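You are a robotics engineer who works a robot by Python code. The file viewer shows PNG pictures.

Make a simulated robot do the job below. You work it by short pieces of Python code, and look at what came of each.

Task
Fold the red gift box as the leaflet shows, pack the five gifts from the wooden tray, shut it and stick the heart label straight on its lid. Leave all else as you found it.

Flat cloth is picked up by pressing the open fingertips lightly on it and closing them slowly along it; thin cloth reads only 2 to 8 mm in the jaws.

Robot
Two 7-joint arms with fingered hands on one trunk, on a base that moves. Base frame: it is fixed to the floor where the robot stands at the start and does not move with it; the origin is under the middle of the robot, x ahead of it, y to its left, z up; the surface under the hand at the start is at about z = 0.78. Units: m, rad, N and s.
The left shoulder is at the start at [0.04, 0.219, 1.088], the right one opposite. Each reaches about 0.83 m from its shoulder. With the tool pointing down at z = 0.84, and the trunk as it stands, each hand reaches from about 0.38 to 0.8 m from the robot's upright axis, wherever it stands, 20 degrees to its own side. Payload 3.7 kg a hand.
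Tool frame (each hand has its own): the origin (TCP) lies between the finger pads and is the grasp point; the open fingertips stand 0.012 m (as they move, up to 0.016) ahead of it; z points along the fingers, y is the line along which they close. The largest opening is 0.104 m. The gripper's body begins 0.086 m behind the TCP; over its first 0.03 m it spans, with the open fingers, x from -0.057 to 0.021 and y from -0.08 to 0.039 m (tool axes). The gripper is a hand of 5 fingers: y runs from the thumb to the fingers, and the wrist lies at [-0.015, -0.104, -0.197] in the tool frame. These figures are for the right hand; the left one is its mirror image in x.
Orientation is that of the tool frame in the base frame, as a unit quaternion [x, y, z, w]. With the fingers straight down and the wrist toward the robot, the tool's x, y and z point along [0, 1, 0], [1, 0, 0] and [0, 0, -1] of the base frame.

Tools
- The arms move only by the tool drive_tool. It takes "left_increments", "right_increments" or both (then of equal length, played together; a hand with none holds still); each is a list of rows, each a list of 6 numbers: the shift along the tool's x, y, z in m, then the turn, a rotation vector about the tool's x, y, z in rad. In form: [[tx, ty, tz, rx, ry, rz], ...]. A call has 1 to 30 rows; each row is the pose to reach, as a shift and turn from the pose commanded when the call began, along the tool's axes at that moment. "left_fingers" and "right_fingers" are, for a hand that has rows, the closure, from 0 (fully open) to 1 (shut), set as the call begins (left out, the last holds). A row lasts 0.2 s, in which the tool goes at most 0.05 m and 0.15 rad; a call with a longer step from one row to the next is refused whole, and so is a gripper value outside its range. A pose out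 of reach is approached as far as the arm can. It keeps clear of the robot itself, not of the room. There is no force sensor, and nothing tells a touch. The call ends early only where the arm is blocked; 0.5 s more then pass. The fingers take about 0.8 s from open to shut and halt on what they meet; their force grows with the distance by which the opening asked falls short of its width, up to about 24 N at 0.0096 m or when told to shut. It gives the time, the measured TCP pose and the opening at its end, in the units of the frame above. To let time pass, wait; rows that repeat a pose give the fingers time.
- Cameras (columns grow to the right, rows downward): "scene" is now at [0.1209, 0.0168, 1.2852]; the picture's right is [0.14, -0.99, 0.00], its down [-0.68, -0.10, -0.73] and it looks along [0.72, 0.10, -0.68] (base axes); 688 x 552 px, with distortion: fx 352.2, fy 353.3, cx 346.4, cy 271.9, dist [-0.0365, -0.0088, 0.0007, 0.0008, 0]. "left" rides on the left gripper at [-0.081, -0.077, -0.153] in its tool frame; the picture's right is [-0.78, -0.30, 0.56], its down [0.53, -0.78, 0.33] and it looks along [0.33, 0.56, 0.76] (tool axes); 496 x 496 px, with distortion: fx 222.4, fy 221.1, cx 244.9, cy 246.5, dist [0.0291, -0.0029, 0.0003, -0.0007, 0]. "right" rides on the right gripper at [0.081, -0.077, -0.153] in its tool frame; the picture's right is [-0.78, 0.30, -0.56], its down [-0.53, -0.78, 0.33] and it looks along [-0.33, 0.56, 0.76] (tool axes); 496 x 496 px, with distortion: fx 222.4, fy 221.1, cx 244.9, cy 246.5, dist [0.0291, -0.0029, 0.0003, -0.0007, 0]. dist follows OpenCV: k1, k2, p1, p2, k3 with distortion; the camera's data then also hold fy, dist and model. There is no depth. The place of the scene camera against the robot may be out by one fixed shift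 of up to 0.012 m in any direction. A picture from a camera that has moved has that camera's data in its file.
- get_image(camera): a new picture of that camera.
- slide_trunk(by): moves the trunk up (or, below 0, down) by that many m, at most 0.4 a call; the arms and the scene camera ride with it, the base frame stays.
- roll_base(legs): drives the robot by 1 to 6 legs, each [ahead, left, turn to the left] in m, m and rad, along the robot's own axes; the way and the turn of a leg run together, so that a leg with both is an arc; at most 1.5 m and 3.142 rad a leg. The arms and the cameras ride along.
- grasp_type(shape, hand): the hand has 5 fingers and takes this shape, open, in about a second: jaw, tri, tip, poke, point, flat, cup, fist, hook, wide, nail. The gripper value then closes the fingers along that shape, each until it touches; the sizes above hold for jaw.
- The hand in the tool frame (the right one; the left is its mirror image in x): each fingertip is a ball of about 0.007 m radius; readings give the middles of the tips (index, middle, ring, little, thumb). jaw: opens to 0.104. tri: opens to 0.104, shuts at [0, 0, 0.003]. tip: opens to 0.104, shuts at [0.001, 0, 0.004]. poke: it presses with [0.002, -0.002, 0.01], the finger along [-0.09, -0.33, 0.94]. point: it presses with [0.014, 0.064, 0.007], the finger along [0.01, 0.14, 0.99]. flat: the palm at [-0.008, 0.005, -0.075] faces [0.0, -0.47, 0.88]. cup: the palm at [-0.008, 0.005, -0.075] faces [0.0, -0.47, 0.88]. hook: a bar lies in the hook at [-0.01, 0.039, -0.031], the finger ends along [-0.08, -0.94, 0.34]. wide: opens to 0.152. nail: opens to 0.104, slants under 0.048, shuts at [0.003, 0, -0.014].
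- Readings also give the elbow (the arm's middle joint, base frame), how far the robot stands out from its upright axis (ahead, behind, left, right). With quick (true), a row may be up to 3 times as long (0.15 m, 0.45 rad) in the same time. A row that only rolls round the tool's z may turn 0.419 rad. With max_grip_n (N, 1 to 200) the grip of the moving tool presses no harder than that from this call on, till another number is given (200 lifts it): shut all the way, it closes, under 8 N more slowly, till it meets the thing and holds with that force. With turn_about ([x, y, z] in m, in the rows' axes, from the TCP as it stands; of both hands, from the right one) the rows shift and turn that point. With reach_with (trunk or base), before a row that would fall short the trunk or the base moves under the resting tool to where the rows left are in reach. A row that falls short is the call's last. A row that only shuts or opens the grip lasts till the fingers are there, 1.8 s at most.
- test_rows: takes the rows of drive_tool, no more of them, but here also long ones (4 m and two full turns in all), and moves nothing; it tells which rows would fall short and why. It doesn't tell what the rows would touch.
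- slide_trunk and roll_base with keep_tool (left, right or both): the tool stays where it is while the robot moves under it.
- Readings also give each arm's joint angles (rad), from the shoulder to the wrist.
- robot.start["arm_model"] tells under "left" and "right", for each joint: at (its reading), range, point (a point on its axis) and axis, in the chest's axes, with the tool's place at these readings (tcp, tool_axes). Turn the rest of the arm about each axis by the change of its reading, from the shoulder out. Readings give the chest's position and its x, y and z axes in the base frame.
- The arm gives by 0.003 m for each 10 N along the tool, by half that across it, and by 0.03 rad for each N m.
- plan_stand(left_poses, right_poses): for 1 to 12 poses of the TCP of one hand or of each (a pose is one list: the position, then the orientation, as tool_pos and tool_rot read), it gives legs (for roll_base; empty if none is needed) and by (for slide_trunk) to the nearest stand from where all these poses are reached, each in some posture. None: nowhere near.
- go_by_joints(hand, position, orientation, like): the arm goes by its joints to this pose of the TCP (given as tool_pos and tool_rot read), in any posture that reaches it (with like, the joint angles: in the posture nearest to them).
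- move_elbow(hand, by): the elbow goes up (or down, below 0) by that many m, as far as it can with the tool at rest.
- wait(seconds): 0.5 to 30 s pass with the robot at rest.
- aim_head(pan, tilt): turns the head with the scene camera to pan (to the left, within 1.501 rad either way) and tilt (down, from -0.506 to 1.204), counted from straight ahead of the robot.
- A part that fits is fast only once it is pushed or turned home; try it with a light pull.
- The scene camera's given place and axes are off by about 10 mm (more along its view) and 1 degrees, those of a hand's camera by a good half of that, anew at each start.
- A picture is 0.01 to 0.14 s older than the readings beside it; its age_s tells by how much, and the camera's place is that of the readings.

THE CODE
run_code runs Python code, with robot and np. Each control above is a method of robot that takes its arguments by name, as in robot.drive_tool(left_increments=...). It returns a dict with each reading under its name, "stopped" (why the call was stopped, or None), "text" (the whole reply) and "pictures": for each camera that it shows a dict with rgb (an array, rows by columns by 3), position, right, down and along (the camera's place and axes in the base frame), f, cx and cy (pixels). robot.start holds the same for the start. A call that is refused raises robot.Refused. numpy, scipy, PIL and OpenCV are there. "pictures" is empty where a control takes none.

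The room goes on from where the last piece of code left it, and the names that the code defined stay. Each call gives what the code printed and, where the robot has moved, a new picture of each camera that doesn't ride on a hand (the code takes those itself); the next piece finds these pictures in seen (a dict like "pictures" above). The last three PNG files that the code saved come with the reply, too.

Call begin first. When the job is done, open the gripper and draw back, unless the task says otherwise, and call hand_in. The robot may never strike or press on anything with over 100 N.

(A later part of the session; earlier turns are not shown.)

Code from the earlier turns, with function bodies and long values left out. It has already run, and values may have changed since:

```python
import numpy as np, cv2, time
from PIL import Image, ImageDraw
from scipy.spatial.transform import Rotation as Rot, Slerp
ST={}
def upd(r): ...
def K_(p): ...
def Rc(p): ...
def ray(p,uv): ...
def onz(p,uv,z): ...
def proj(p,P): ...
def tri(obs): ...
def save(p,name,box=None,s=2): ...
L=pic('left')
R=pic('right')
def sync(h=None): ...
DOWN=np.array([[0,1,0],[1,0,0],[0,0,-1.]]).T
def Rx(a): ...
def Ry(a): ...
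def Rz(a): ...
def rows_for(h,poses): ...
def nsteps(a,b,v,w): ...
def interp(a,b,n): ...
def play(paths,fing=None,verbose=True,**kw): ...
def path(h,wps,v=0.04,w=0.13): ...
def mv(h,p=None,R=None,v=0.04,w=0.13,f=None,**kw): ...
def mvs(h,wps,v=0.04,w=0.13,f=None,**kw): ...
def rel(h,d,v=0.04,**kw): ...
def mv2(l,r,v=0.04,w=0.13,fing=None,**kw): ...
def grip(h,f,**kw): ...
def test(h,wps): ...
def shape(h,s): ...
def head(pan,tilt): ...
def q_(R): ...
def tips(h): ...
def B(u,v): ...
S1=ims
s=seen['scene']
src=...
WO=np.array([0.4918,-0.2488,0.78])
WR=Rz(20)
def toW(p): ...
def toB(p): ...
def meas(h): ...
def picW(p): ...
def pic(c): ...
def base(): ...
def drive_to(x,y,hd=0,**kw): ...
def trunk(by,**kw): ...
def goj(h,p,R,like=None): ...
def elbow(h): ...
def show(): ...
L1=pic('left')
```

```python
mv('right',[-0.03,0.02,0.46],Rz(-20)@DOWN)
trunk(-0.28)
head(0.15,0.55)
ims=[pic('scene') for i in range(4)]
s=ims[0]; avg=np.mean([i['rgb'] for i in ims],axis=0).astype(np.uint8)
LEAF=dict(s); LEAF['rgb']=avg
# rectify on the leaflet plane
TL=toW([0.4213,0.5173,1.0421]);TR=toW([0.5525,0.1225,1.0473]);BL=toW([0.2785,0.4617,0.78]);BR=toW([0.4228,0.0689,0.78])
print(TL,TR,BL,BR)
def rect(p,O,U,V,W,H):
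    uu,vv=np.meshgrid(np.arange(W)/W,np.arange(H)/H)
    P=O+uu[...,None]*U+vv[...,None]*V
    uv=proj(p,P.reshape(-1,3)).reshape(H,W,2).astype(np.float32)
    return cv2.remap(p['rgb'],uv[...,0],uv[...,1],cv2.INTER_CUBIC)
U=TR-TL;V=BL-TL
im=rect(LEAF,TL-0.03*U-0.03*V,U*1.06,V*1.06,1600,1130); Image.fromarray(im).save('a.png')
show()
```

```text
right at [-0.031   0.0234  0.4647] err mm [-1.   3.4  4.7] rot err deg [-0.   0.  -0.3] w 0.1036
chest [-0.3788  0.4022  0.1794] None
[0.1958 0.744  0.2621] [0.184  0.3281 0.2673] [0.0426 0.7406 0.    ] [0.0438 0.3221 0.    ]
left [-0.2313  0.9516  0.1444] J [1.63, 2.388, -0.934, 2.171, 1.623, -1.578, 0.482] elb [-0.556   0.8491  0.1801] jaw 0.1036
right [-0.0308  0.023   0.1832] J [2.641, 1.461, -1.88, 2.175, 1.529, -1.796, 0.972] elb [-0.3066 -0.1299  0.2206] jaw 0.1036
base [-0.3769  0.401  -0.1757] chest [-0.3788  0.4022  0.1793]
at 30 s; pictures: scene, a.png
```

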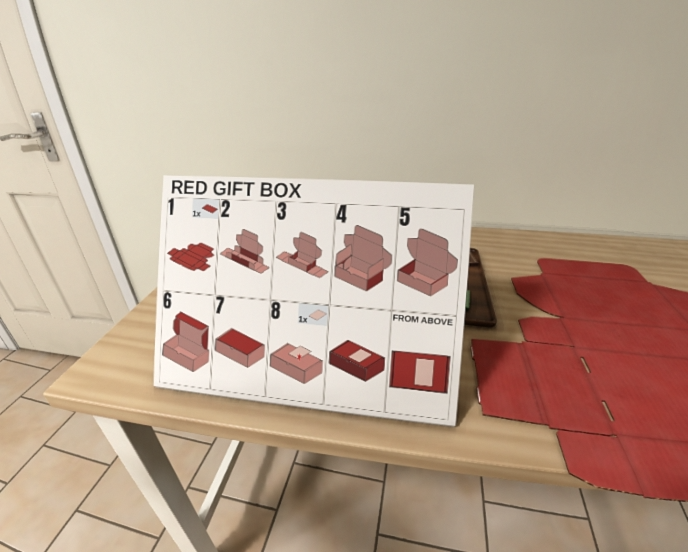

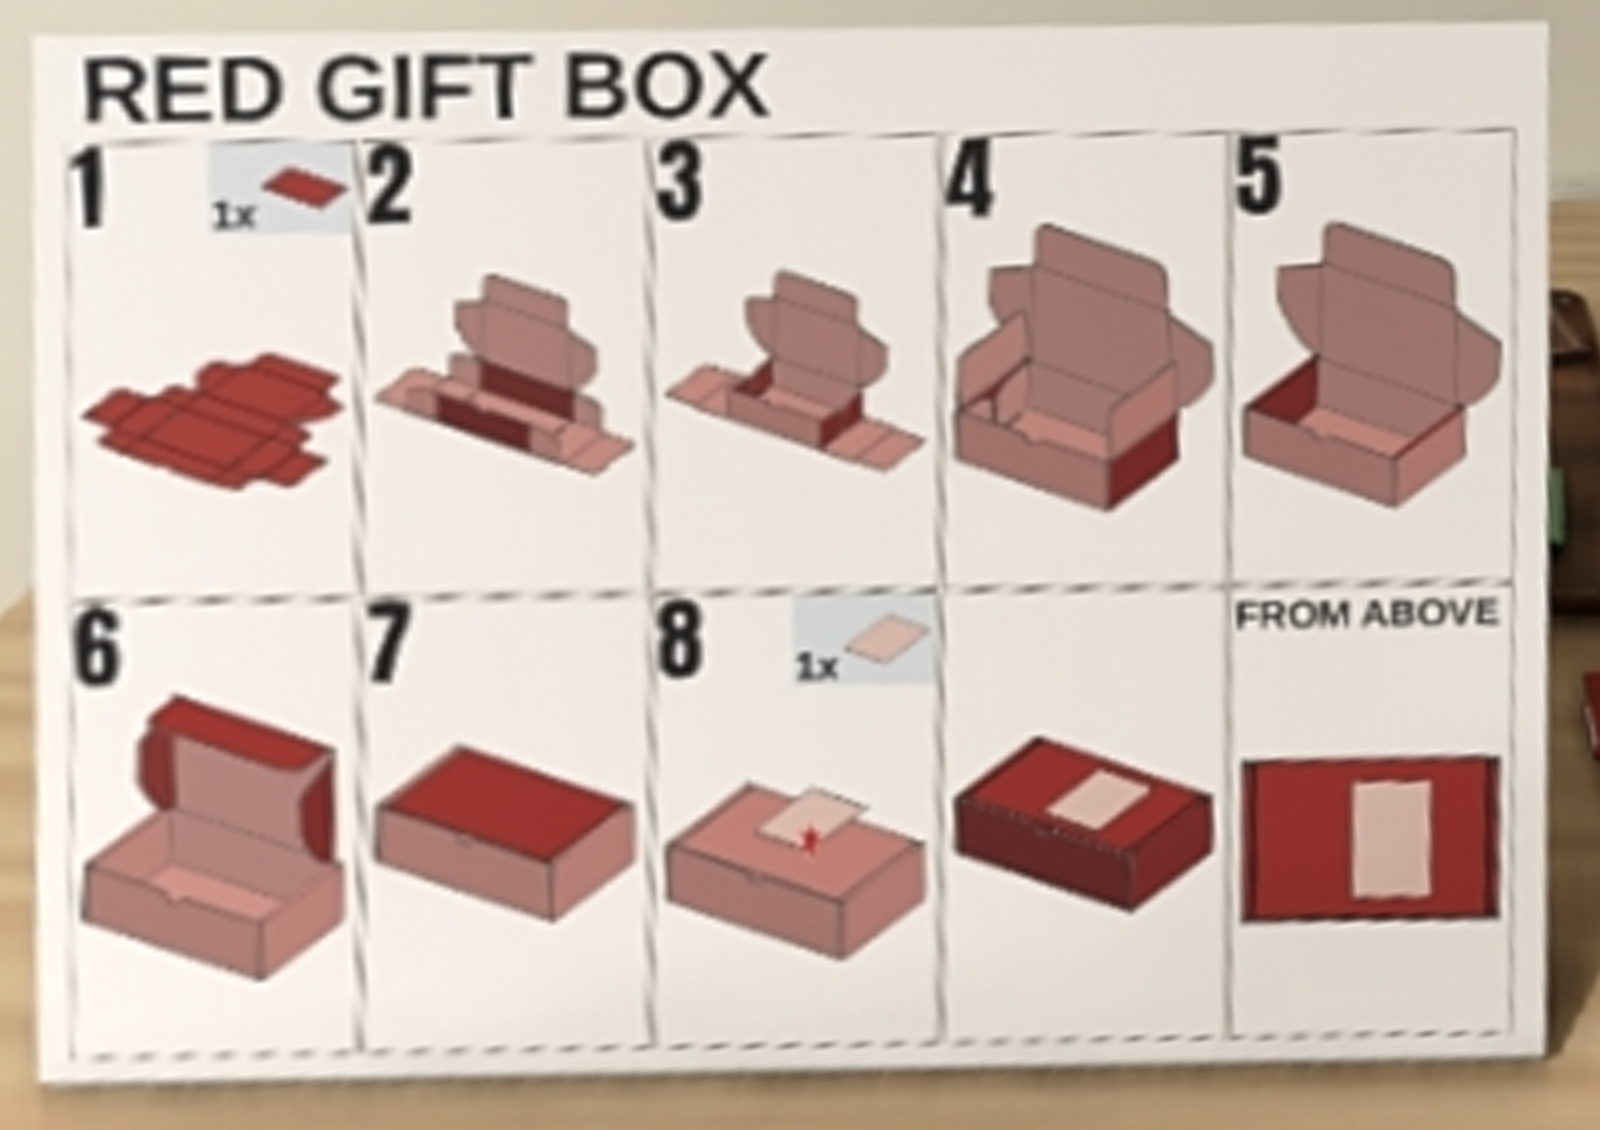

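```python
trunk(0.27)
mv('right',[-0.03,-0.05,0.42],Rz(-20)@DOWN)
drive_to(-0.38,0.0,0)
head(0,0.95)
S2=pic('scene')
def top(p,x0,x1,y0,y1,z=0.0,ppm=2000,grid=0.05,name=None):
    W=int((y1-y0)*ppm);H=int((x1-x0)*ppm)
    im=rect(p,np.array([x1,y1,z]),np.array([0,y0-y1,0.]),np.array([x0-x1,0,0.]),W,H)
    im=Image.fromarray(im); d=ImageDraw.Draw(im)
    if grid:
        for x in np.arange(np.ceil(x0/grid-1e-6)*grid,x1,grid):
            v=(x1-x)*ppm; d.text((2,v),'%.2f'%x,fill=(0,255,255))
            for y in np.arange(np.ceil(y0/grid-1e-6)*grid,y1,grid):
                u=(y1-y)*ppm; d.line([u-4,v,u+4,v],fill=(0,255,255)); d.line([u,v-4,u,v+4],fill=(0,255,255))
        for y in np.arange(np.ceil(y0/grid-1e-6)*grid,y1,grid): d.text(((y1-y)*ppm,2),'%.2f'%y,fill=(0,255,255))
    if name: im.save(name)
    return im
top(S2,-0.08,0.55,-0.35,0.35,0.002,name='a.png'); show()
```

```text
chest [-0.3786  0.4022  0.4436] None
right at [-0.0285 -0.0522  0.4238] err mm [ 1.5 -2.2  3.8] rot err deg [0.1 0.  0.2] w 0.1036
base [-0.3783 -0.0005 -0.1757] None
left [-0.2323  0.5509  0.4135] J [1.623, 2.382, -0.916, 2.162, 1.632, -1.588, 0.48] elb [-0.561   0.4475  0.4455] jaw 0.1036
right [-0.0305 -0.4522  0.4232] J [2.564, 1.646, -1.838, 2.077, 1.41, -1.761, 0.689] elb [-0.3369 -0.5387  0.4386] jaw 0.1036
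base [-0.3783 -0.0005 -0.1757] chest [-0.3787  0.0001  0.4438]
at 40 s; pictures: scene, a.png
```

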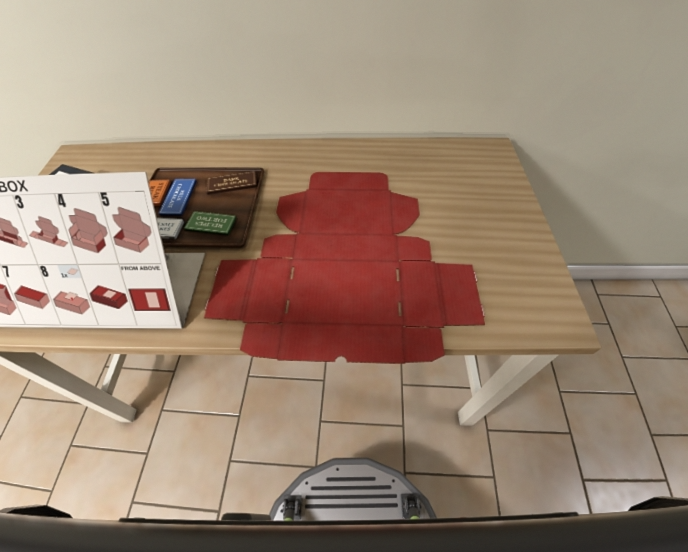

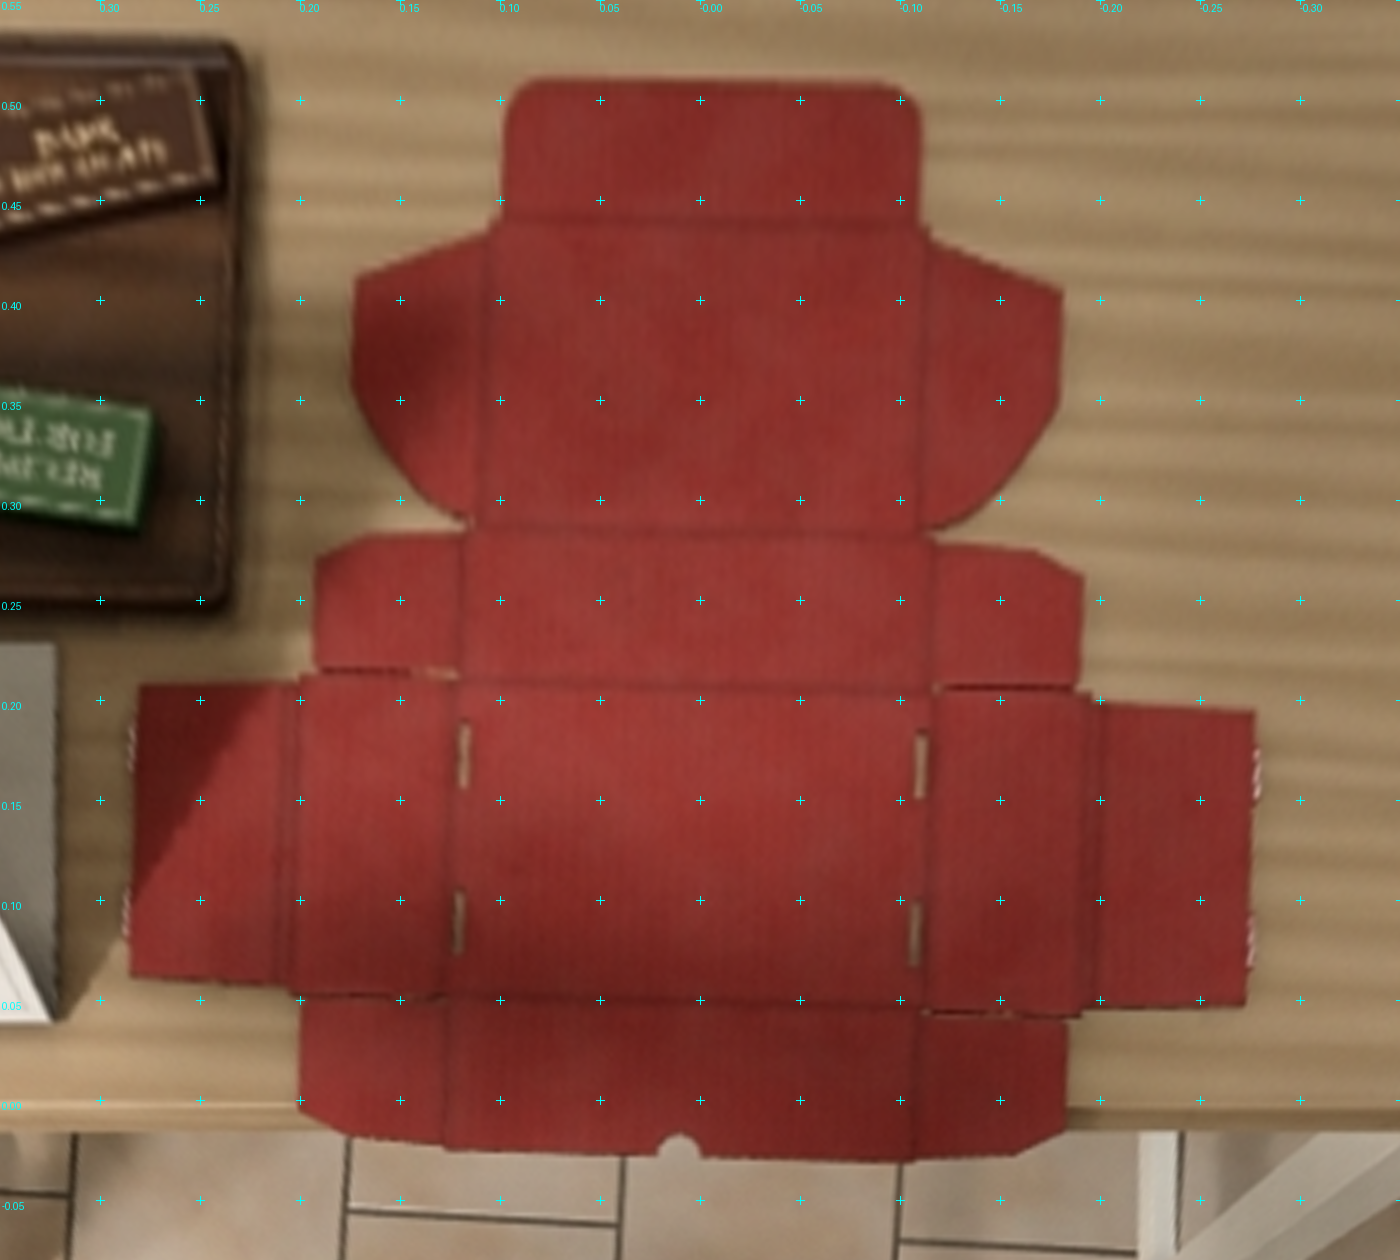

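```python
Rv=Ry(45)@Rz(90)@DOWN
print(test('right',[([0.05,-0.2,0.35],Rz(45)@DOWN),([0.03,0.03,0.30],Rv)]))
mvs('right',[([0.05,-0.2,0.38],Rz(45)@DOWN),([0.03,0.03,0.30],Rv)])
head(0,0.75)
tiles=[];SH={}
for sname,f in [('jaw',0),('jaw',1),('tip',1),('nail',0.7),('nail',1),('poke',0),('point',0),('flat',0),('hook',0),('hook',1),('tri',1),('wide',0)]:
    if ST['right_shape']!=sname: shape('right',sname)
    grip('right',f,verbose=False)
    s=pic('scene'); SH[sname,f]=(s,meas('right'),np.array(ST['right_fingertips']))
    c=proj(s,meas('right')[0]).astype(int)
    im=Image.fromarray(s['rgb']).crop((c[0]-90,c[1]-170,c[0]+130,c[1]+40)).resize((440,420),Image.LANCZOS)
    d=ImageDraw.Draw(im); d.text((3,3),f'{sname} {f}',fill=(255,0,0))
    for t in tips('right'):
        u=(proj(s,t)-[c[0]-90,c[1]-170]+0.5)*2; d.ellipse([u[0]-2,u[1]-2,u[0]+2,u[1]+2],fill=(255,0,255))
    tiles.append(np.array(im)); print(sname,f,ST['right_fingertips'],ST['right_grip_width'])
Image.fromarray(np.vstack([np.hstack(tiles[i:i+4]) for i in (0,4,8)])).save('a.png')
shape('right','jaw')
```

```text
every row is in reach
right fingertips at the last pose, as now bent (base frame): [[0.484, -0.16, 1.08], [0.494, -0.155, 1.068], [0.508, -0.15, 1.058], [0.531, -0.144, 1.061], [0.528, -0.268, 1.077]]
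right at [0.0291 0.0285 0.2965] err mm [-0.9 -1.5 -3.5] rot err deg [0.  0.3 0.1] w 0.1036
jaw 0 [[0.0061, 0.0579, 0.0027], [-0.0109, 0.059, 0.004], [-0.0278, 0.0592, 0.0003], [-0.0429, 0.0567, -0.0193], [-0.0002, -0.059, 0.0025]] 0.1036
jaw 1 [[0.0054, 0.0047, 0.0036], [-0.0111, 0.0032, 0.0036], [-0.027, 0.0039, 0.0003], [-0.0429, 0.0055, -0.0129], [-0.0005, -0.0066, 0.003]] 0.0
tip 1 [[0.0005, 0.0542, 0.0041], [-0.0087, -0.0039, -0.0465], [-0.0252, -0.0074, -0.0549], [-0.0358, -0.0082, -0.0622], [0.001, -0.0119, 0.0033]] 0.055
nail 0.7 [[0.0026, 0.0234, -0.0137], [-0.0095, -0.0039, -0.0477], [-0.0239, -0.0071, -0.056], [-0.0358, -0.0082, -0.0622], [0.0016, -0.023, -0.0151]] 0.0308
nail 1 [[0.0055, 0.002, -0.0151], [-0.0091, -0.0039, -0.0511], [-0.026, -0.0073, -0.0591], [-0.0364, -0.0081, -0.0654], [0.0033, -0.007, -0.0159]] 0.0001
poke 0 [[0.0018, 0.0008, 0.0033], [-0.0091, -0.0034, -0.047], [-0.0252, -0.0064, -0.0542], [-0.0368, -0.0094, -0.0625], [0.006, -0.0034, -0.04]] 0.0001
point 0 [[0.0138, 0.0631, 0.0], [-0.01, -0.0069, -0.0575], [-0.0249, -0.0098, -0.0632], [-0.0374, -0.0113, -0.0657], [0.0174, 0.0317, -0.0267]] 0.0001
flat 0 [[0.0125, 0.0961, -0.0247], [-0.0104, 0.1066, -0.0191], [-0.0328, 0.097, -0.0244], [-0.0557, 0.0749, -0.0356], [0.0414, 0.0553, -0.0474]] 0.0003
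hook 0 [[0.0087, 0.0329, -0.016], [-0.0108, 0.0366, -0.01], [-0.0296, 0.0311, -0.0166], [-0.0468, 0.0214, -0.0289], [0.0491, 0.0484, -0.0424]] 0.04
hook 1 [[0.0071, 0.003, -0.0517], [-0.0105, 0.0027, -0.0497], [-0.0276, -0.0014, -0.0534], [-0.0441, -0.0023, -0.0585], [0.043, 0.0508, -0.0435]] 0.0035
tri 1 [[0.0082, 0.0026, 0.0037], [-0.0094, 0.0022, 0.0041], [-0.0257, -0.0067, -0.0551], [-0.036, -0.008, -0.0619], [0.0003, -0.0063, 0.0034]] 0.0002
wide 0 [[0.0066, 0.0818, -0.0146], [-0.0113, 0.0829, -0.0131], [-0.0276, 0.0835, -0.017], [-0.0467, 0.077, -0.0374], [-0.0002, -0.0822, -0.0147]] 0.1516
at 78 s; pictures: scene, a.png
```

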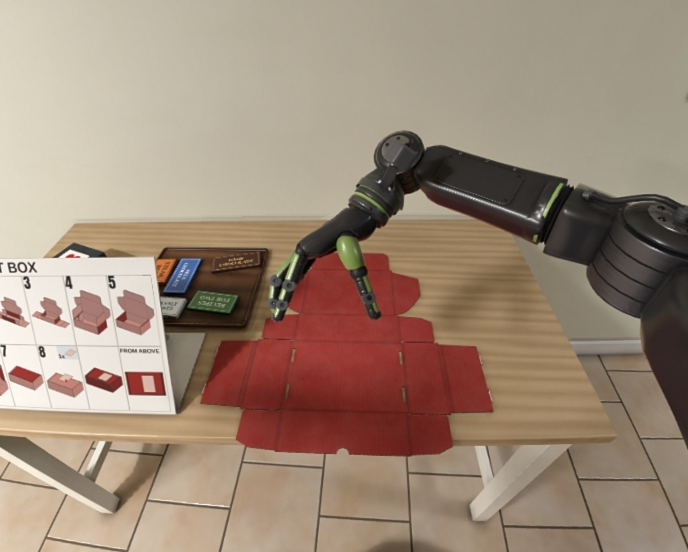

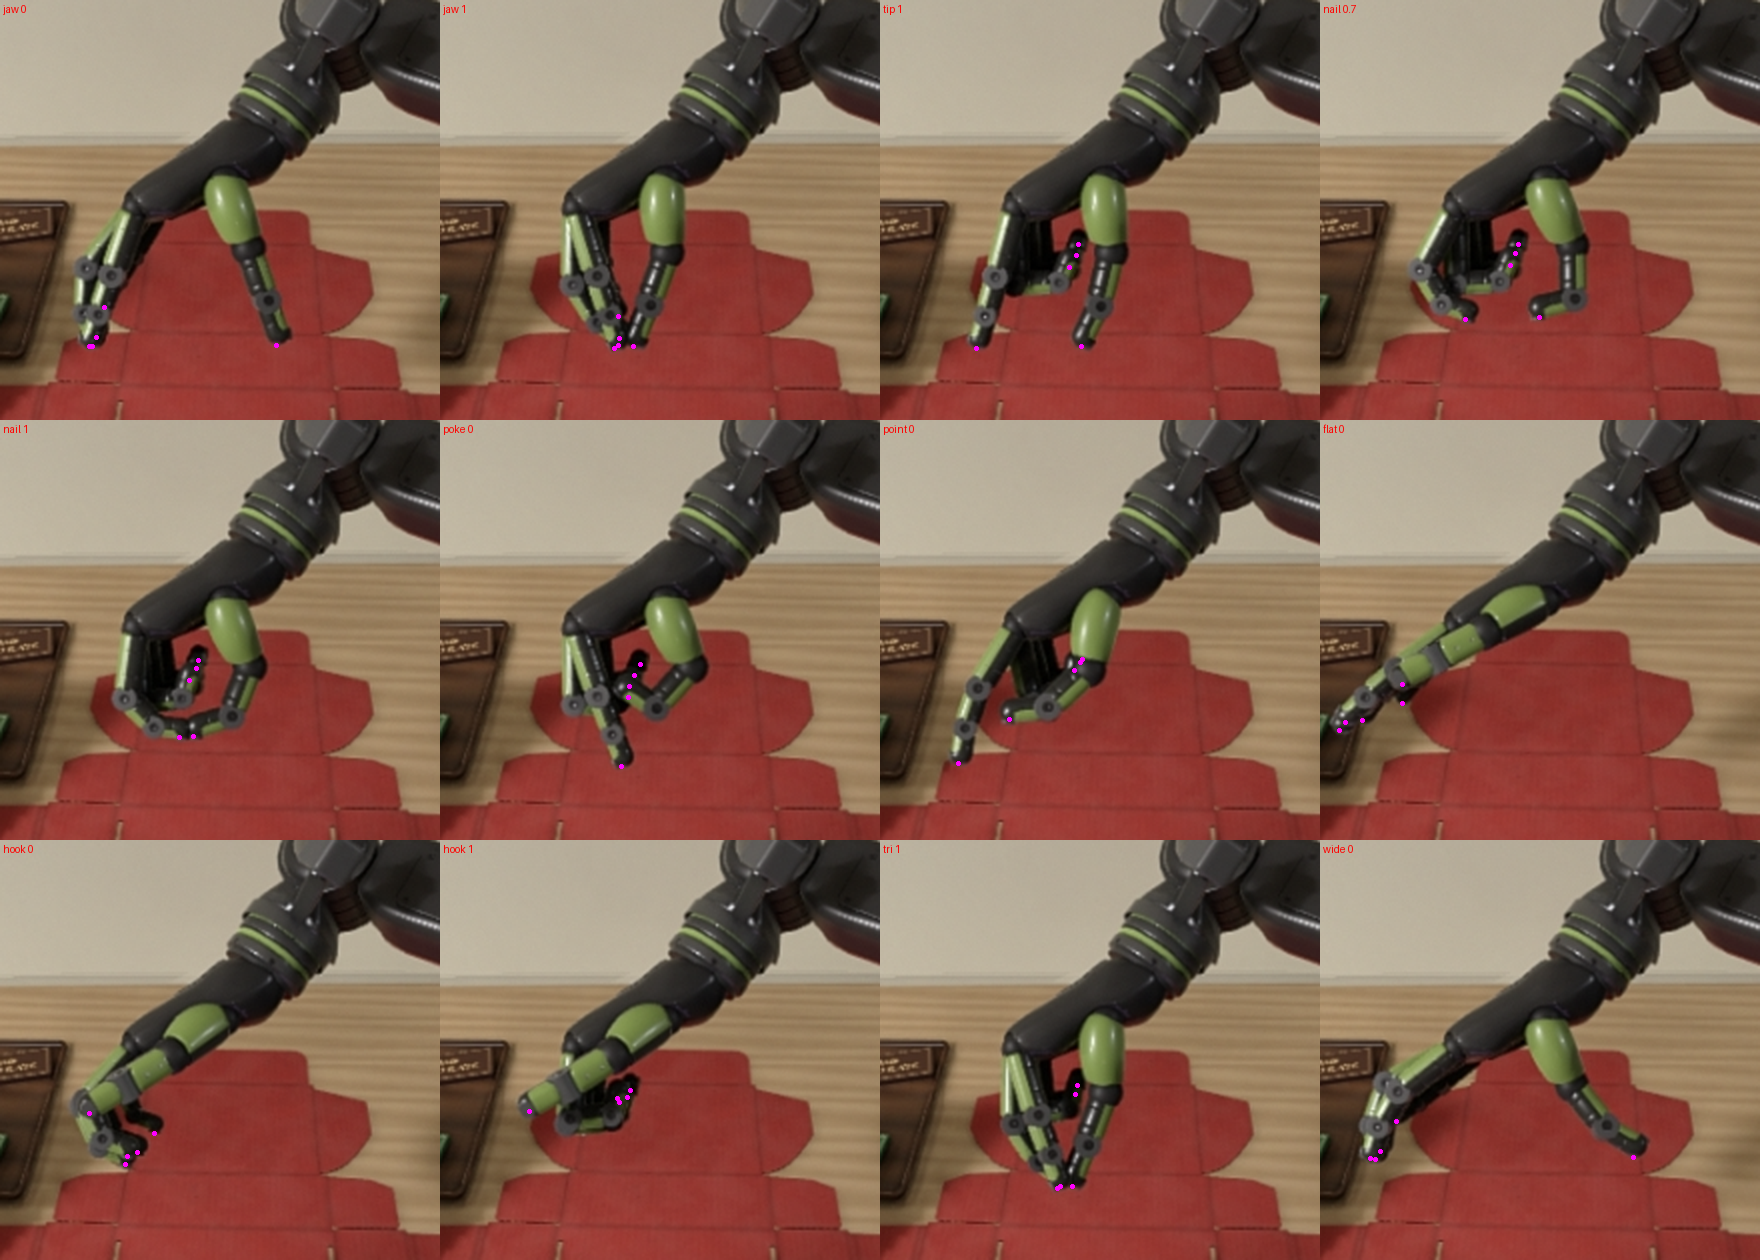

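```python
CAL=[]
def snap(c):
    p=pic(c); p['cam']=c; CAL.append(p); return p
for P,Rm in [([0.12,-0.05,0.22],Rz(80)@DOWN),([0.25,0.05,0.2],Rz(75)@Ry(10)@DOWN),([0.1,0.1,0.2],Rz(45)@Ry(-10)@DOWN),([0.2,0.0,0.3],Rz(50)@Ry(20)@DOWN),([0.15,0.05,0.15],Rz(10)@Ry(10)@DOWN),([0.25,0.12,0.2],Rz(100)@Ry(-10)@DOWN),([0.08,0.1,0.25],Rz(100)@Ry(-20)@DOWN)]:
    t=test('right',[(P,Rm)])
    if not t.startswith('every'): print(P,t[:200]); continue
    mv('right',P,Rm); robot.wait(seconds=0.5); snap('right')
mv('right',[0.0,-0.35,0.35],Rz(20)@DOWN)
for pan,tilt in [(0,0.95),(0.5,0.7),(0.7,1.0),(-0.2,0.7),(0.3,0.5)]:
    head(pan,tilt); robot.wait(seconds=0.5); snap('scene')
head(0.2,0.9)
Image.fromarray(np.vstack([np.hstack([c['rgb'] for c in CAL[i:i+3]]) for i in (0,3)])).save('a.png'); show()
```

```text
right at [ 0.1197 -0.0503  0.2171] err mm [-0.3 -0.3 -2.9] rot err deg [-0.1  0.   0.2] w 0.1013
[0.25, 0.05, 0.2] right hand would fall short: row 1 (row 1: the arm is stretched; short by 0.006 m and 0.0 rad; no clear posture reaches the last pose from here; it does with the base 0.1 m ahead and 0.0 to the left; 
right at [0.0988 0.1003 0.1979] err mm [-1.2  0.3 -2.1] rot err deg [0.  0.1 0.4] w 0.1013
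right at [ 0.1985 -0.0012  0.297 ] err mm [-1.5 -1.2 -3. ] rot err deg [-0.   0.2  0.1] w 0.1013
right at [0.1484 0.0481 0.1462] err mm [-1.6 -1.9 -3.8] rot err deg [-0.2 -0.1  0.2] w 0.1013
[0.25, 0.12, 0.2] right hand would fall short: row 1 (row 1: the arm is stretched; short by 0.026 m and 0.279 rad; no clear posture reaches the last pose from here; it does with the base 0.1 m ahead and 0.0 to the left
right at [0.0777 0.0969 0.247 ] err mm [-2.3 -3.1 -3. ] rot err deg [ 0.  -0.   0.1] w 0.1013
right at [-0.0017 -0.3529  0.3501] err mm [-1.7 -2.9  0.1] rot err deg [-0.  -0.  -0.1] w 0.1013
Traceback (most recent call last):
  File "code11", line 13, in <module>
    Image.fromarray(np.vstack([np.hstack([c['rgb'] for c in CAL[i:i+3]]) for i in (0,3)])).save('a.png'); show()
                               ~~~~~~~~~^^^^^^^^^^^^^^^^^^^^^^^^^^^^^^^^
ValueError: all the input array dimensions except for the concatenation axis must match exactly, but along dimension 0, the array at index 0 has size 496 and the array at index 2 has size 552
at 104 s; pictures: scene
```

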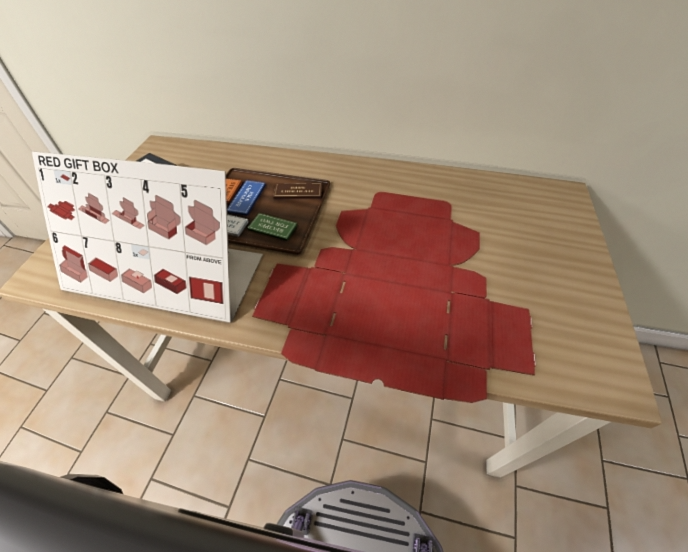

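```python
mvs('left',[([-0.1,0.35,0.42],DOWN),([0.08,0.15,0.36],Rz(-30)@DOWN)]); snap('left'); show()
for P,Rm in [([0.12,0.05,0.3],Rz(-50)@Ry(15)@DOWN),([0.18,0.1,0.22],Rz(-20)@Ry(10)@DOWN),([0.1,-0.02,0.18],Rz(-30)@Ry(-10)@DOWN),([0.1,0.0,0.22],Rz(-70)@Ry(0)@DOWN),([0.2,0.0,0.26],Rz(-10)@Ry(-15)@DOWN)]:
    t=test('left',[(P,Rm)])
    if not t.startswith('every'): print(P,t[:200]); continue
    mv('left',P,Rm); robot.wait(seconds=0.5); snap('left'); print(elbow('left'))
H=[c['rgb'] for c in CAL if c['cam']!='scene']
while len(H)%4: H.append(H[0]*0)
Image.fromarray(np.vstack([np.hstack(H[i:i+4]) for i in range(0,len(H),4)])).save('a.png'); show()
```

```text
left at [0.0816 0.1431 0.3607] err mm [ 1.6 -6.9  0.7] rot err deg [ 0.5  0.4 -0.2] w 0.1036
left [0.0816 0.1431 0.3607] J [1.389, 0.815, -0.922, 2.033, 1.307, -1.566, 0.579] elb [-0.1137  0.4372  0.414 ] jaw 0.1036
right [ 0.0007 -0.3545  0.3476] J [1.834, 1.623, -1.433, 2.166, 1.648, -1.279, 0.23] elb [-0.3339 -0.5382  0.4473] jaw 0.1013
base [-0.3783 -0.0005 -0.1757] chest [-0.3751 -0.0019  0.4423]
left at [0.1234 0.0457 0.2985] err mm [ 3.4 -4.3 -1.5] rot err deg [ 0.4  0.2 -0.1] w 0.1036
[-0.0432  0.3275  0.4061]
left at [0.1816 0.0989 0.2177] err mm [ 1.6 -1.1 -2.3] rot err deg [ 0.4  0.1 -0.2] w 0.1036
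[-0.0639  0.3578  0.3693]
left at [ 0.0998 -0.0209  0.1786] err mm [-0.2 -0.9 -1.4] rot err deg [-0.  -0.  -0.1] w 0.1036
[-0.0806  0.3436  0.3031]
left at [ 0.1024 -0.0023  0.2214] err mm [ 2.4 -2.3  1.4] rot err deg [ 0.1 -0.1 -0.1] w 0.1036
[-0.0617  0.3561  0.3688]
left at [ 0.2019 -0.0016  0.2604] err mm [ 1.9 -1.6  0.4] rot err deg [ 0.  -0.1  0.2] w 0.1036
[-0.0463  0.3106  0.3575]
left [ 0.2019 -0.0016  0.2604] J [1.267, 0.353, -1.251, 1.716, 0.504, -1.377, 1.093] elb [-0.0463  0.3106  0.3575] jaw 0.1036
right [ 0.001  -0.3553  0.3481] J [1.833, 1.625, -1.435, 2.169, 1.642, -1.276, 0.234] elb [-0.3372 -0.536   0.4461] jaw 0.1013
base [-0.3783 -0.0005 -0.1757] chest [-0.3758 -0.0036  0.4439]
at 118 s; pictures: scene, a.png
```

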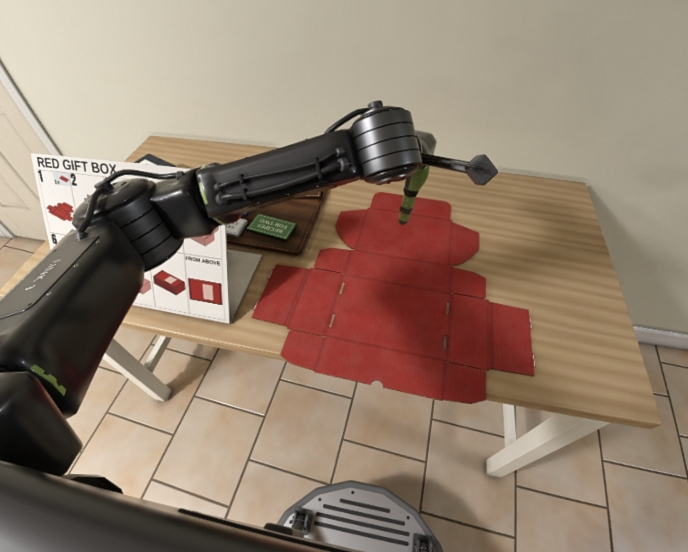

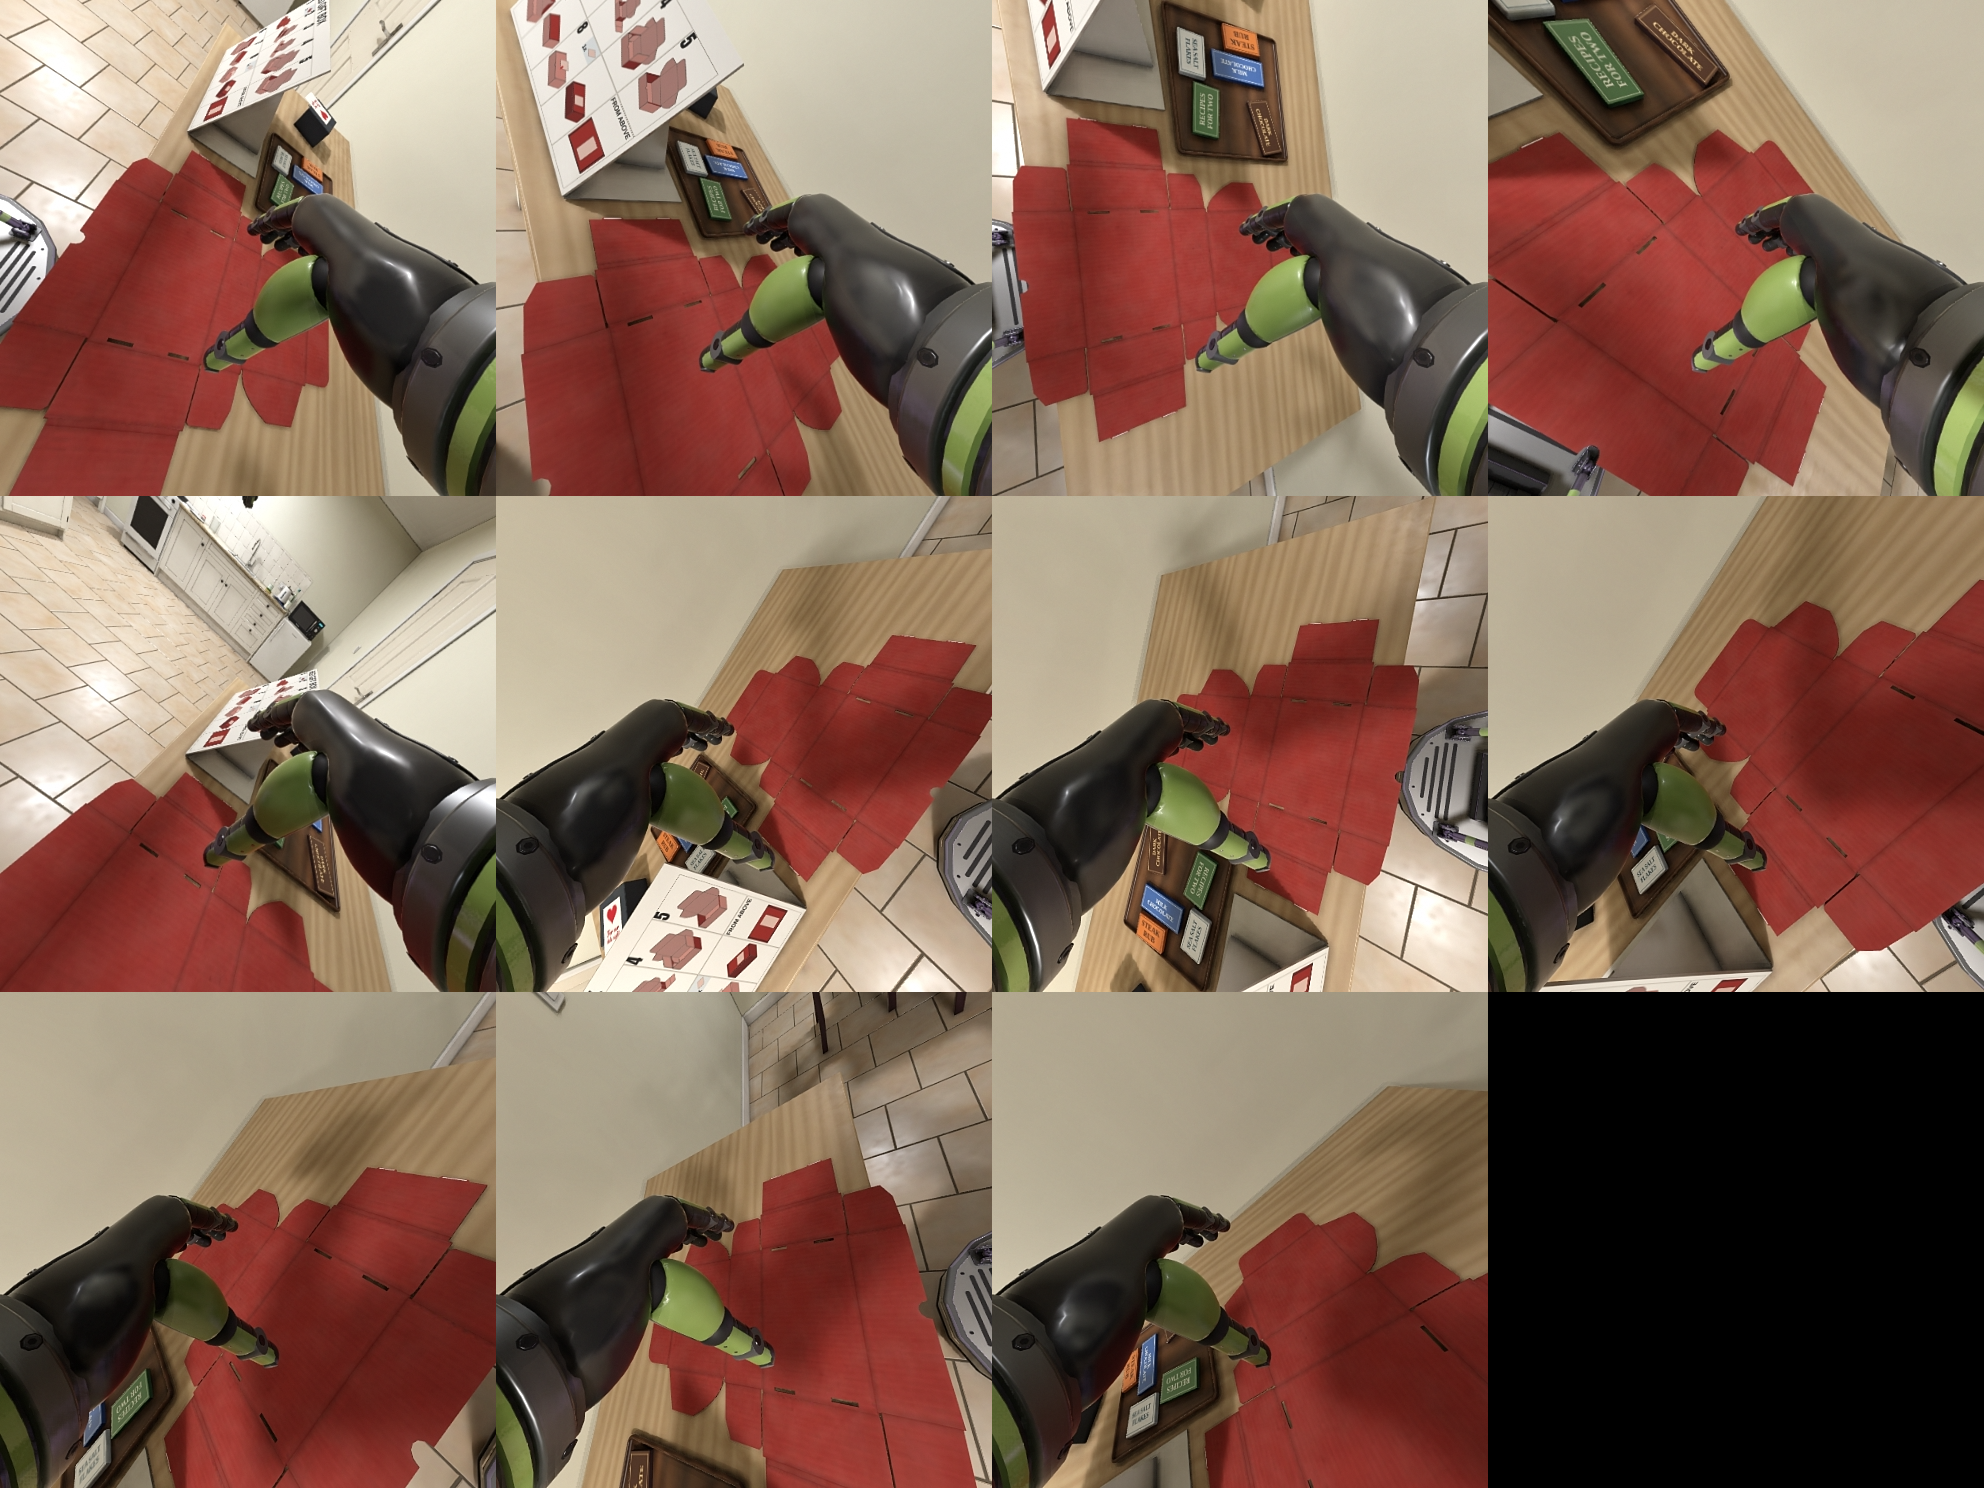

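```python
from scipy.optimize import least_squares
from scipy.ndimage import map_coordinates
E=[((140,690),(138,720)),((136,785),(133,880)),((145,687),(285,682)),((135,976),(280,985)),((301,1005),(299,1100)),((450,1149),(650,1157)),((710,1157),(905,1163)),((1069,1025),(1066,1120)),((1090,1010),(1240,1005)),((1253,810),(1249,905)),((1100,703),(1250,711)),((1084,585),(1080,675)),((945,543),(1030,551)),((1063,300),(1060,395)),((940,244),(1055,289)),((922,120),(919,215)),((545,78),(875,83)),((505,115),(501,210)),((480,235),(365,274)),((357,285),(352,380)),((315,568),(315,660)),((372,537),(450,533))]
E=[np.array([[0.55-v/2000,0.35-u/2000] for u,v in e]) for e in E]
cen=np.array([0.2,0.0])
def corr(p,c):
    q=dict(p); R0=Rc(p); R1=R0@Rot.from_rotvec(c[3:]).as_matrix()
    q['position']=np.array(p['position'])+R0@c[:3]; q['right'],q['down'],q['along']=R1.T
    return q
def redness(rgb):
    f=rgb.astype(float)+3; return (f[...,0]-f[...,1])/(f[...,0]+f[...,1])
def measure(CC,z0,E,rng):
    obs=[]
    for i,p0 in enumerate(CAL):
        p=corr(p0,CC[p0['cam']]); f=p['rgb'].astype(float); h,w=f.shape[:2]
        for j,e in enumerate(E):
            t=e[1]-e[0]; t/=np.linalg.norm(t); n=np.array([-t[1],t[0]])
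            for a in np.linspace(0.1,0.9,4):
                c=e[0]+(e[1]-e[0])*a; ss=np.linspace(-rng,rng,61)
                P=np.c_[c+ss[:,None]*n,np.full(61,z0)]
                if ((P-p['position'])@p['along']).min()<0.08: continue
                uv=proj(p,P)
                if uv.min()<3 or uv[:,0].max()>w-4 or uv[:,1].max()>h-4: continue
                col=np.array([map_coordinates(f[...,k],[uv[:,1],uv[:,0]],order=1) for k in range(3)]).T
                rd=(col[:,0]-col[:,1])/(col[:,0]+col[:,1]+1)
                a0,a1=rd[:5].mean(),rd[-5:].mean()
                if max(a0,a1)<0.38 or min(a0,a1)>0.25 or min(a0,a1)<0.03: continue
                if min(col[:5,0].mean(),col[-5:,0].mean())<60: continue
                g=col[:,1]; g=(g-g[:5].mean())/(g[-5:].mean()-g[:5].mean()+1e-9)
                k=np.where((g[:-1]<0.5)&(g[1:]>=0.5))[0]
                if len(k)!=1: continue
                k=k[0]; fr=(0.5-g[k])/(g[k+1]-g[k]); obs.append((i,j,uv[k]+(uv[k+1]-uv[k])*fr))
    return obs
CC={c:np.zeros(6) for c in ('scene','left','right')}; z0=0.002; EE=[e.copy() for e in E]
for rng in (0.02,0.012,0.008):
    obs=measure(CC,z0,EE,rng)
    by={}
    for i,j,uv in obs: by.setdefault(i,[]).append((j,uv))
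    def unpack(x):
        C={c:x[6*k:6*k+6] for k,c in enumerate(('scene','left','right'))}
        Es=[]
        for j,e in enumerate(E):
            t=e[1]-e[0]; t/=np.linalg.norm(t); n=np.array([-t[1],t[0]]); Es.append(e+np.outer(x[19+2*j:21+2*j],n))
        return C,x[18],Es
    def res(x,pri=True):
        C,z,Es=unpack(x); A=np.array([e[0] for e in Es]); T=np.array([(e[1]-e[0])/np.linalg.norm(e[1]-e[0]) for e in Es]); out=[]
        for i,l in by.items():
            p=corr(CAL[i],C[CAL[i]['cam']]); js=[j for j,_ in l]; P=onz(p,[u for _,u in l],z).reshape(-1,3)
            d=P[:,:2]-A[js]; out.append((d[:,0]*T[js,1]-d[:,1]*T[js,0])/0.001)
        if pri: out.append(x[:18]/np.array([.008]*3+[.015]*3+([.005]*3+[.01]*3)*2)); out.append(x[19:]/0.02)
        return np.concatenate(out)
    x0=np.zeros(19+2*len(E)); x0[18]=0.002
    sol=least_squares(res,x0,loss='soft_l1',x_scale=0.01); CC,z0,EE=unpack(sol.x)
    r=res(sol.x,False); print(len(obs),'med',np.median(abs(r)),'rms',r.std(),'z',z0); print(CC)
k=0
for i,l in by.items(): print(i,CAL[i]['cam'],len(l),np.round(np.median(abs(r[k:k+len(l)])),2),end=' | '); k+=len(l)
```

```text
936 med 0.5514092237988356 rms 1.1818611936724146 z 0.005843391480719495
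{'scene': array([-0.0007,  0.0045, -0.0001, -0.0013, -0.0036,  0.0183]), 'left': array([-0.0017, -0.001 , -0.0008, -0.0107,  0.0105, -0.0036]), 'right': array([ 0.0064,  0.0042,  0.001 ,  0.0007, -0.006 ,  0.0076])}
955 med 0.5101810815532182 rms 1.1180289599243491 z 0.005431156551286537
{'scene': array([ 0.0001,  0.0051,  0.    , -0.0009, -0.0045,  0.0183]), 'left': array([-0.0012, -0.0016, -0.0006, -0.0117,  0.0096, -0.003 ]), 'right': array([ 0.0059,  0.0048,  0.001 ,  0.0017, -0.005 ,  0.0075])}
974 med 0.49657097165510716 rms 0.9828828936882219 z 0.0054689513063881446
{'scene': array([ 0.0003,  0.0051, -0.0001, -0.0008, -0.0046,  0.0183]), 'left': array([-0.0012, -0.0019, -0.0006, -0.0121,  0.0094, -0.0031]), 'right': array([ 0.0059,  0.0051,  0.0009,  0.0023, -0.0048,  0.0075])}
0 right 54 0.9 | 1 right 53 0.26 | 2 right 55 0.36 | 3 right 51 0.6 | 4 right 30 0.8 | 5 scene 83 0.45 | 6 scene 84 0.3 | 7 scene 84 0.82 | 8 scene 82 0.57 | 9 scene 68 0.31 | 10 left 77 0.61 | 11 left 58 0.46 | 12 left 52 0.57 | 13 left 46 1.13 | 14 left 54 0.91 | 15 left 43 0.3 |
at 118 s; pictures: none, as the robot has not moved
```

```python
import pickle
pickle.dump((CC,CAL),open('/workdir/cal.pkl','wb'))
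src=r'''
def pic(c):
    r=robot.get_image(camera=c); upd(r)
    p=corr(picW(r['pictures'][c]),CC[c]); p['cam']=c; return p
'''
exec(src)
CALC=[corr(p,CC[p['cam']]) for p in CAL]
# hand masks
MASK={}
for c in ('left','right'):
    m=np.ones((496,496),np.uint8)
    poly=np.array([(245,215),(300,188),(330,195),(420,245),(496,280),(496,496),(440,496),(390,400),(335,340),(325,315),(280,335),(230,372),(200,378),(200,345),(250,305),(270,262),(245,240)])
    if c=='left': poly=np.c_[491-poly[:,0],poly[:,1]+4]
    cv2.fillPoly(m,[poly.astype(np.int32)],0); MASK[c]=cv2.erode(m,np.ones((15,15),np.uint8))
def mosaic(ps,x0,x1,y0,y1,z,ppm):
    W=int((y1-y0)*ppm);H=int((x1-x0)*ppm); acc=np.zeros((H,W,3)); ws=np.zeros((H,W))
    uu,vv=np.meshgrid(np.arange(W),np.arange(H)); P=np.stack([x1-vv/ppm,y1-uu/ppm,np.full(uu.shape,z)],-1)
    for p in ps:
        d=P-p['position']; c=d@Rc(p); zz=np.maximum(c[...,2],1e-3); xn=c[...,0]/zz; yn=c[...,1]/zz; r2=xn**2+yn**2; k=p['dist']
        f=1+k[0]*r2+k[1]*r2**2
        u=(p['f']*(xn*f+2*k[2]*xn*yn+k[3]*(r2+2*xn**2))+p['cx']).astype(np.float32); v=(p['fy']*(yn*f+k[2]*(r2+2*yn**2)+2*k[3]*xn*yn)+p['cy']).astype(np.float32)
        m=MASK.get(p['cam'],np.ones(p['rgb'].shape[:2],np.uint8)).astype(np.float32)
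        w=cv2.remap(m,u,v,cv2.INTER_LINEAR)*(r2<3)*(p['f']**2*abs(d[...,2])/zz**3/1e6)**3
        acc+=cv2.remap(p['rgb'],u,v,cv2.INTER_CUBIC)*w[...,None]; ws+=w
    return (acc/(ws[...,None]+1e-20)).clip(0,255).astype(np.uint8)
def gridon(im,x0,x1,y0,y1,ppm,grid=0.05):
    im=Image.fromarray(im); d=ImageDraw.Draw(im)
    for x in np.arange(np.ceil(x0/grid-1e-6)*grid,x1,grid):
        v=(x1-x)*ppm; d.text((2,v),'%.2f'%x,fill=(0,255,255))
        for y in np.arange(np.ceil(y0/grid-1e-6)*grid,y1,grid):
            u=(y1-y)*ppm; d.line([u-4,v,u+4,v],fill=(0,255,255)); d.line([u,v-4,u,v+4],fill=(0,255,255))
    for y in np.arange(np.ceil(y0/grid-1e-6)*grid,y1,grid): d.text(((y1-y)*ppm,2),'%.2f'%y,fill=(0,255,255))
    return im
gridon(mosaic(CALC,-0.05,0.55,-0.3,0.3,0.0055,2500),-0.05,0.55,-0.3,0.3,2500).save('a.png')
for e in EE: print(np.round(e*1000,1).tolist())
```

```text
[[205.2, 283.0], [190.2, 284.3]]
[[157.6, 285.9], [110.1, 287.9]]
[[205.0, 277.4], [204.1, 207.3]]
[[57.5, 282.8], [51.5, 210.4]]
[[47.6, 203.2], [0.1, 205.8]]
[[-30.5, 125.2], [-34.6, 25.2]]
[[-35.6, -4.8], [-40.4, -102.2]]
[[37.5, -184.5], [-9.7, -174.1]]
[[34.0, -195.4], [34.0, -270.5]]
[[145.3, -269.2], [97.8, -267.5]]
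[[185.7, -199.3], [179.5, -274.2]]
[[257.7, -188.0], [212.7, -185.8]]
[[265.5, -121.3], [260.8, -163.7]]
[[400.1, -178.7], [352.6, -177.1]]
[[413.9, -114.5], [391.9, -172.2]]
[[490.0, -110.3], [442.5, -109.1]]
[[500.8, 77.7], [492.7, -87.3]]
[[492.4, 95.0], [445.0, 99.5]]
[[425.2, 107.5], [406.5, 165.3]]
[[407.5, 172.1], [360.1, 175.2]]
[[266.0, 194.2], [220.0, 195.5]]
[[276.5, 163.7], [276.4, 124.6]]
at 118 s; pictures: a.png
```

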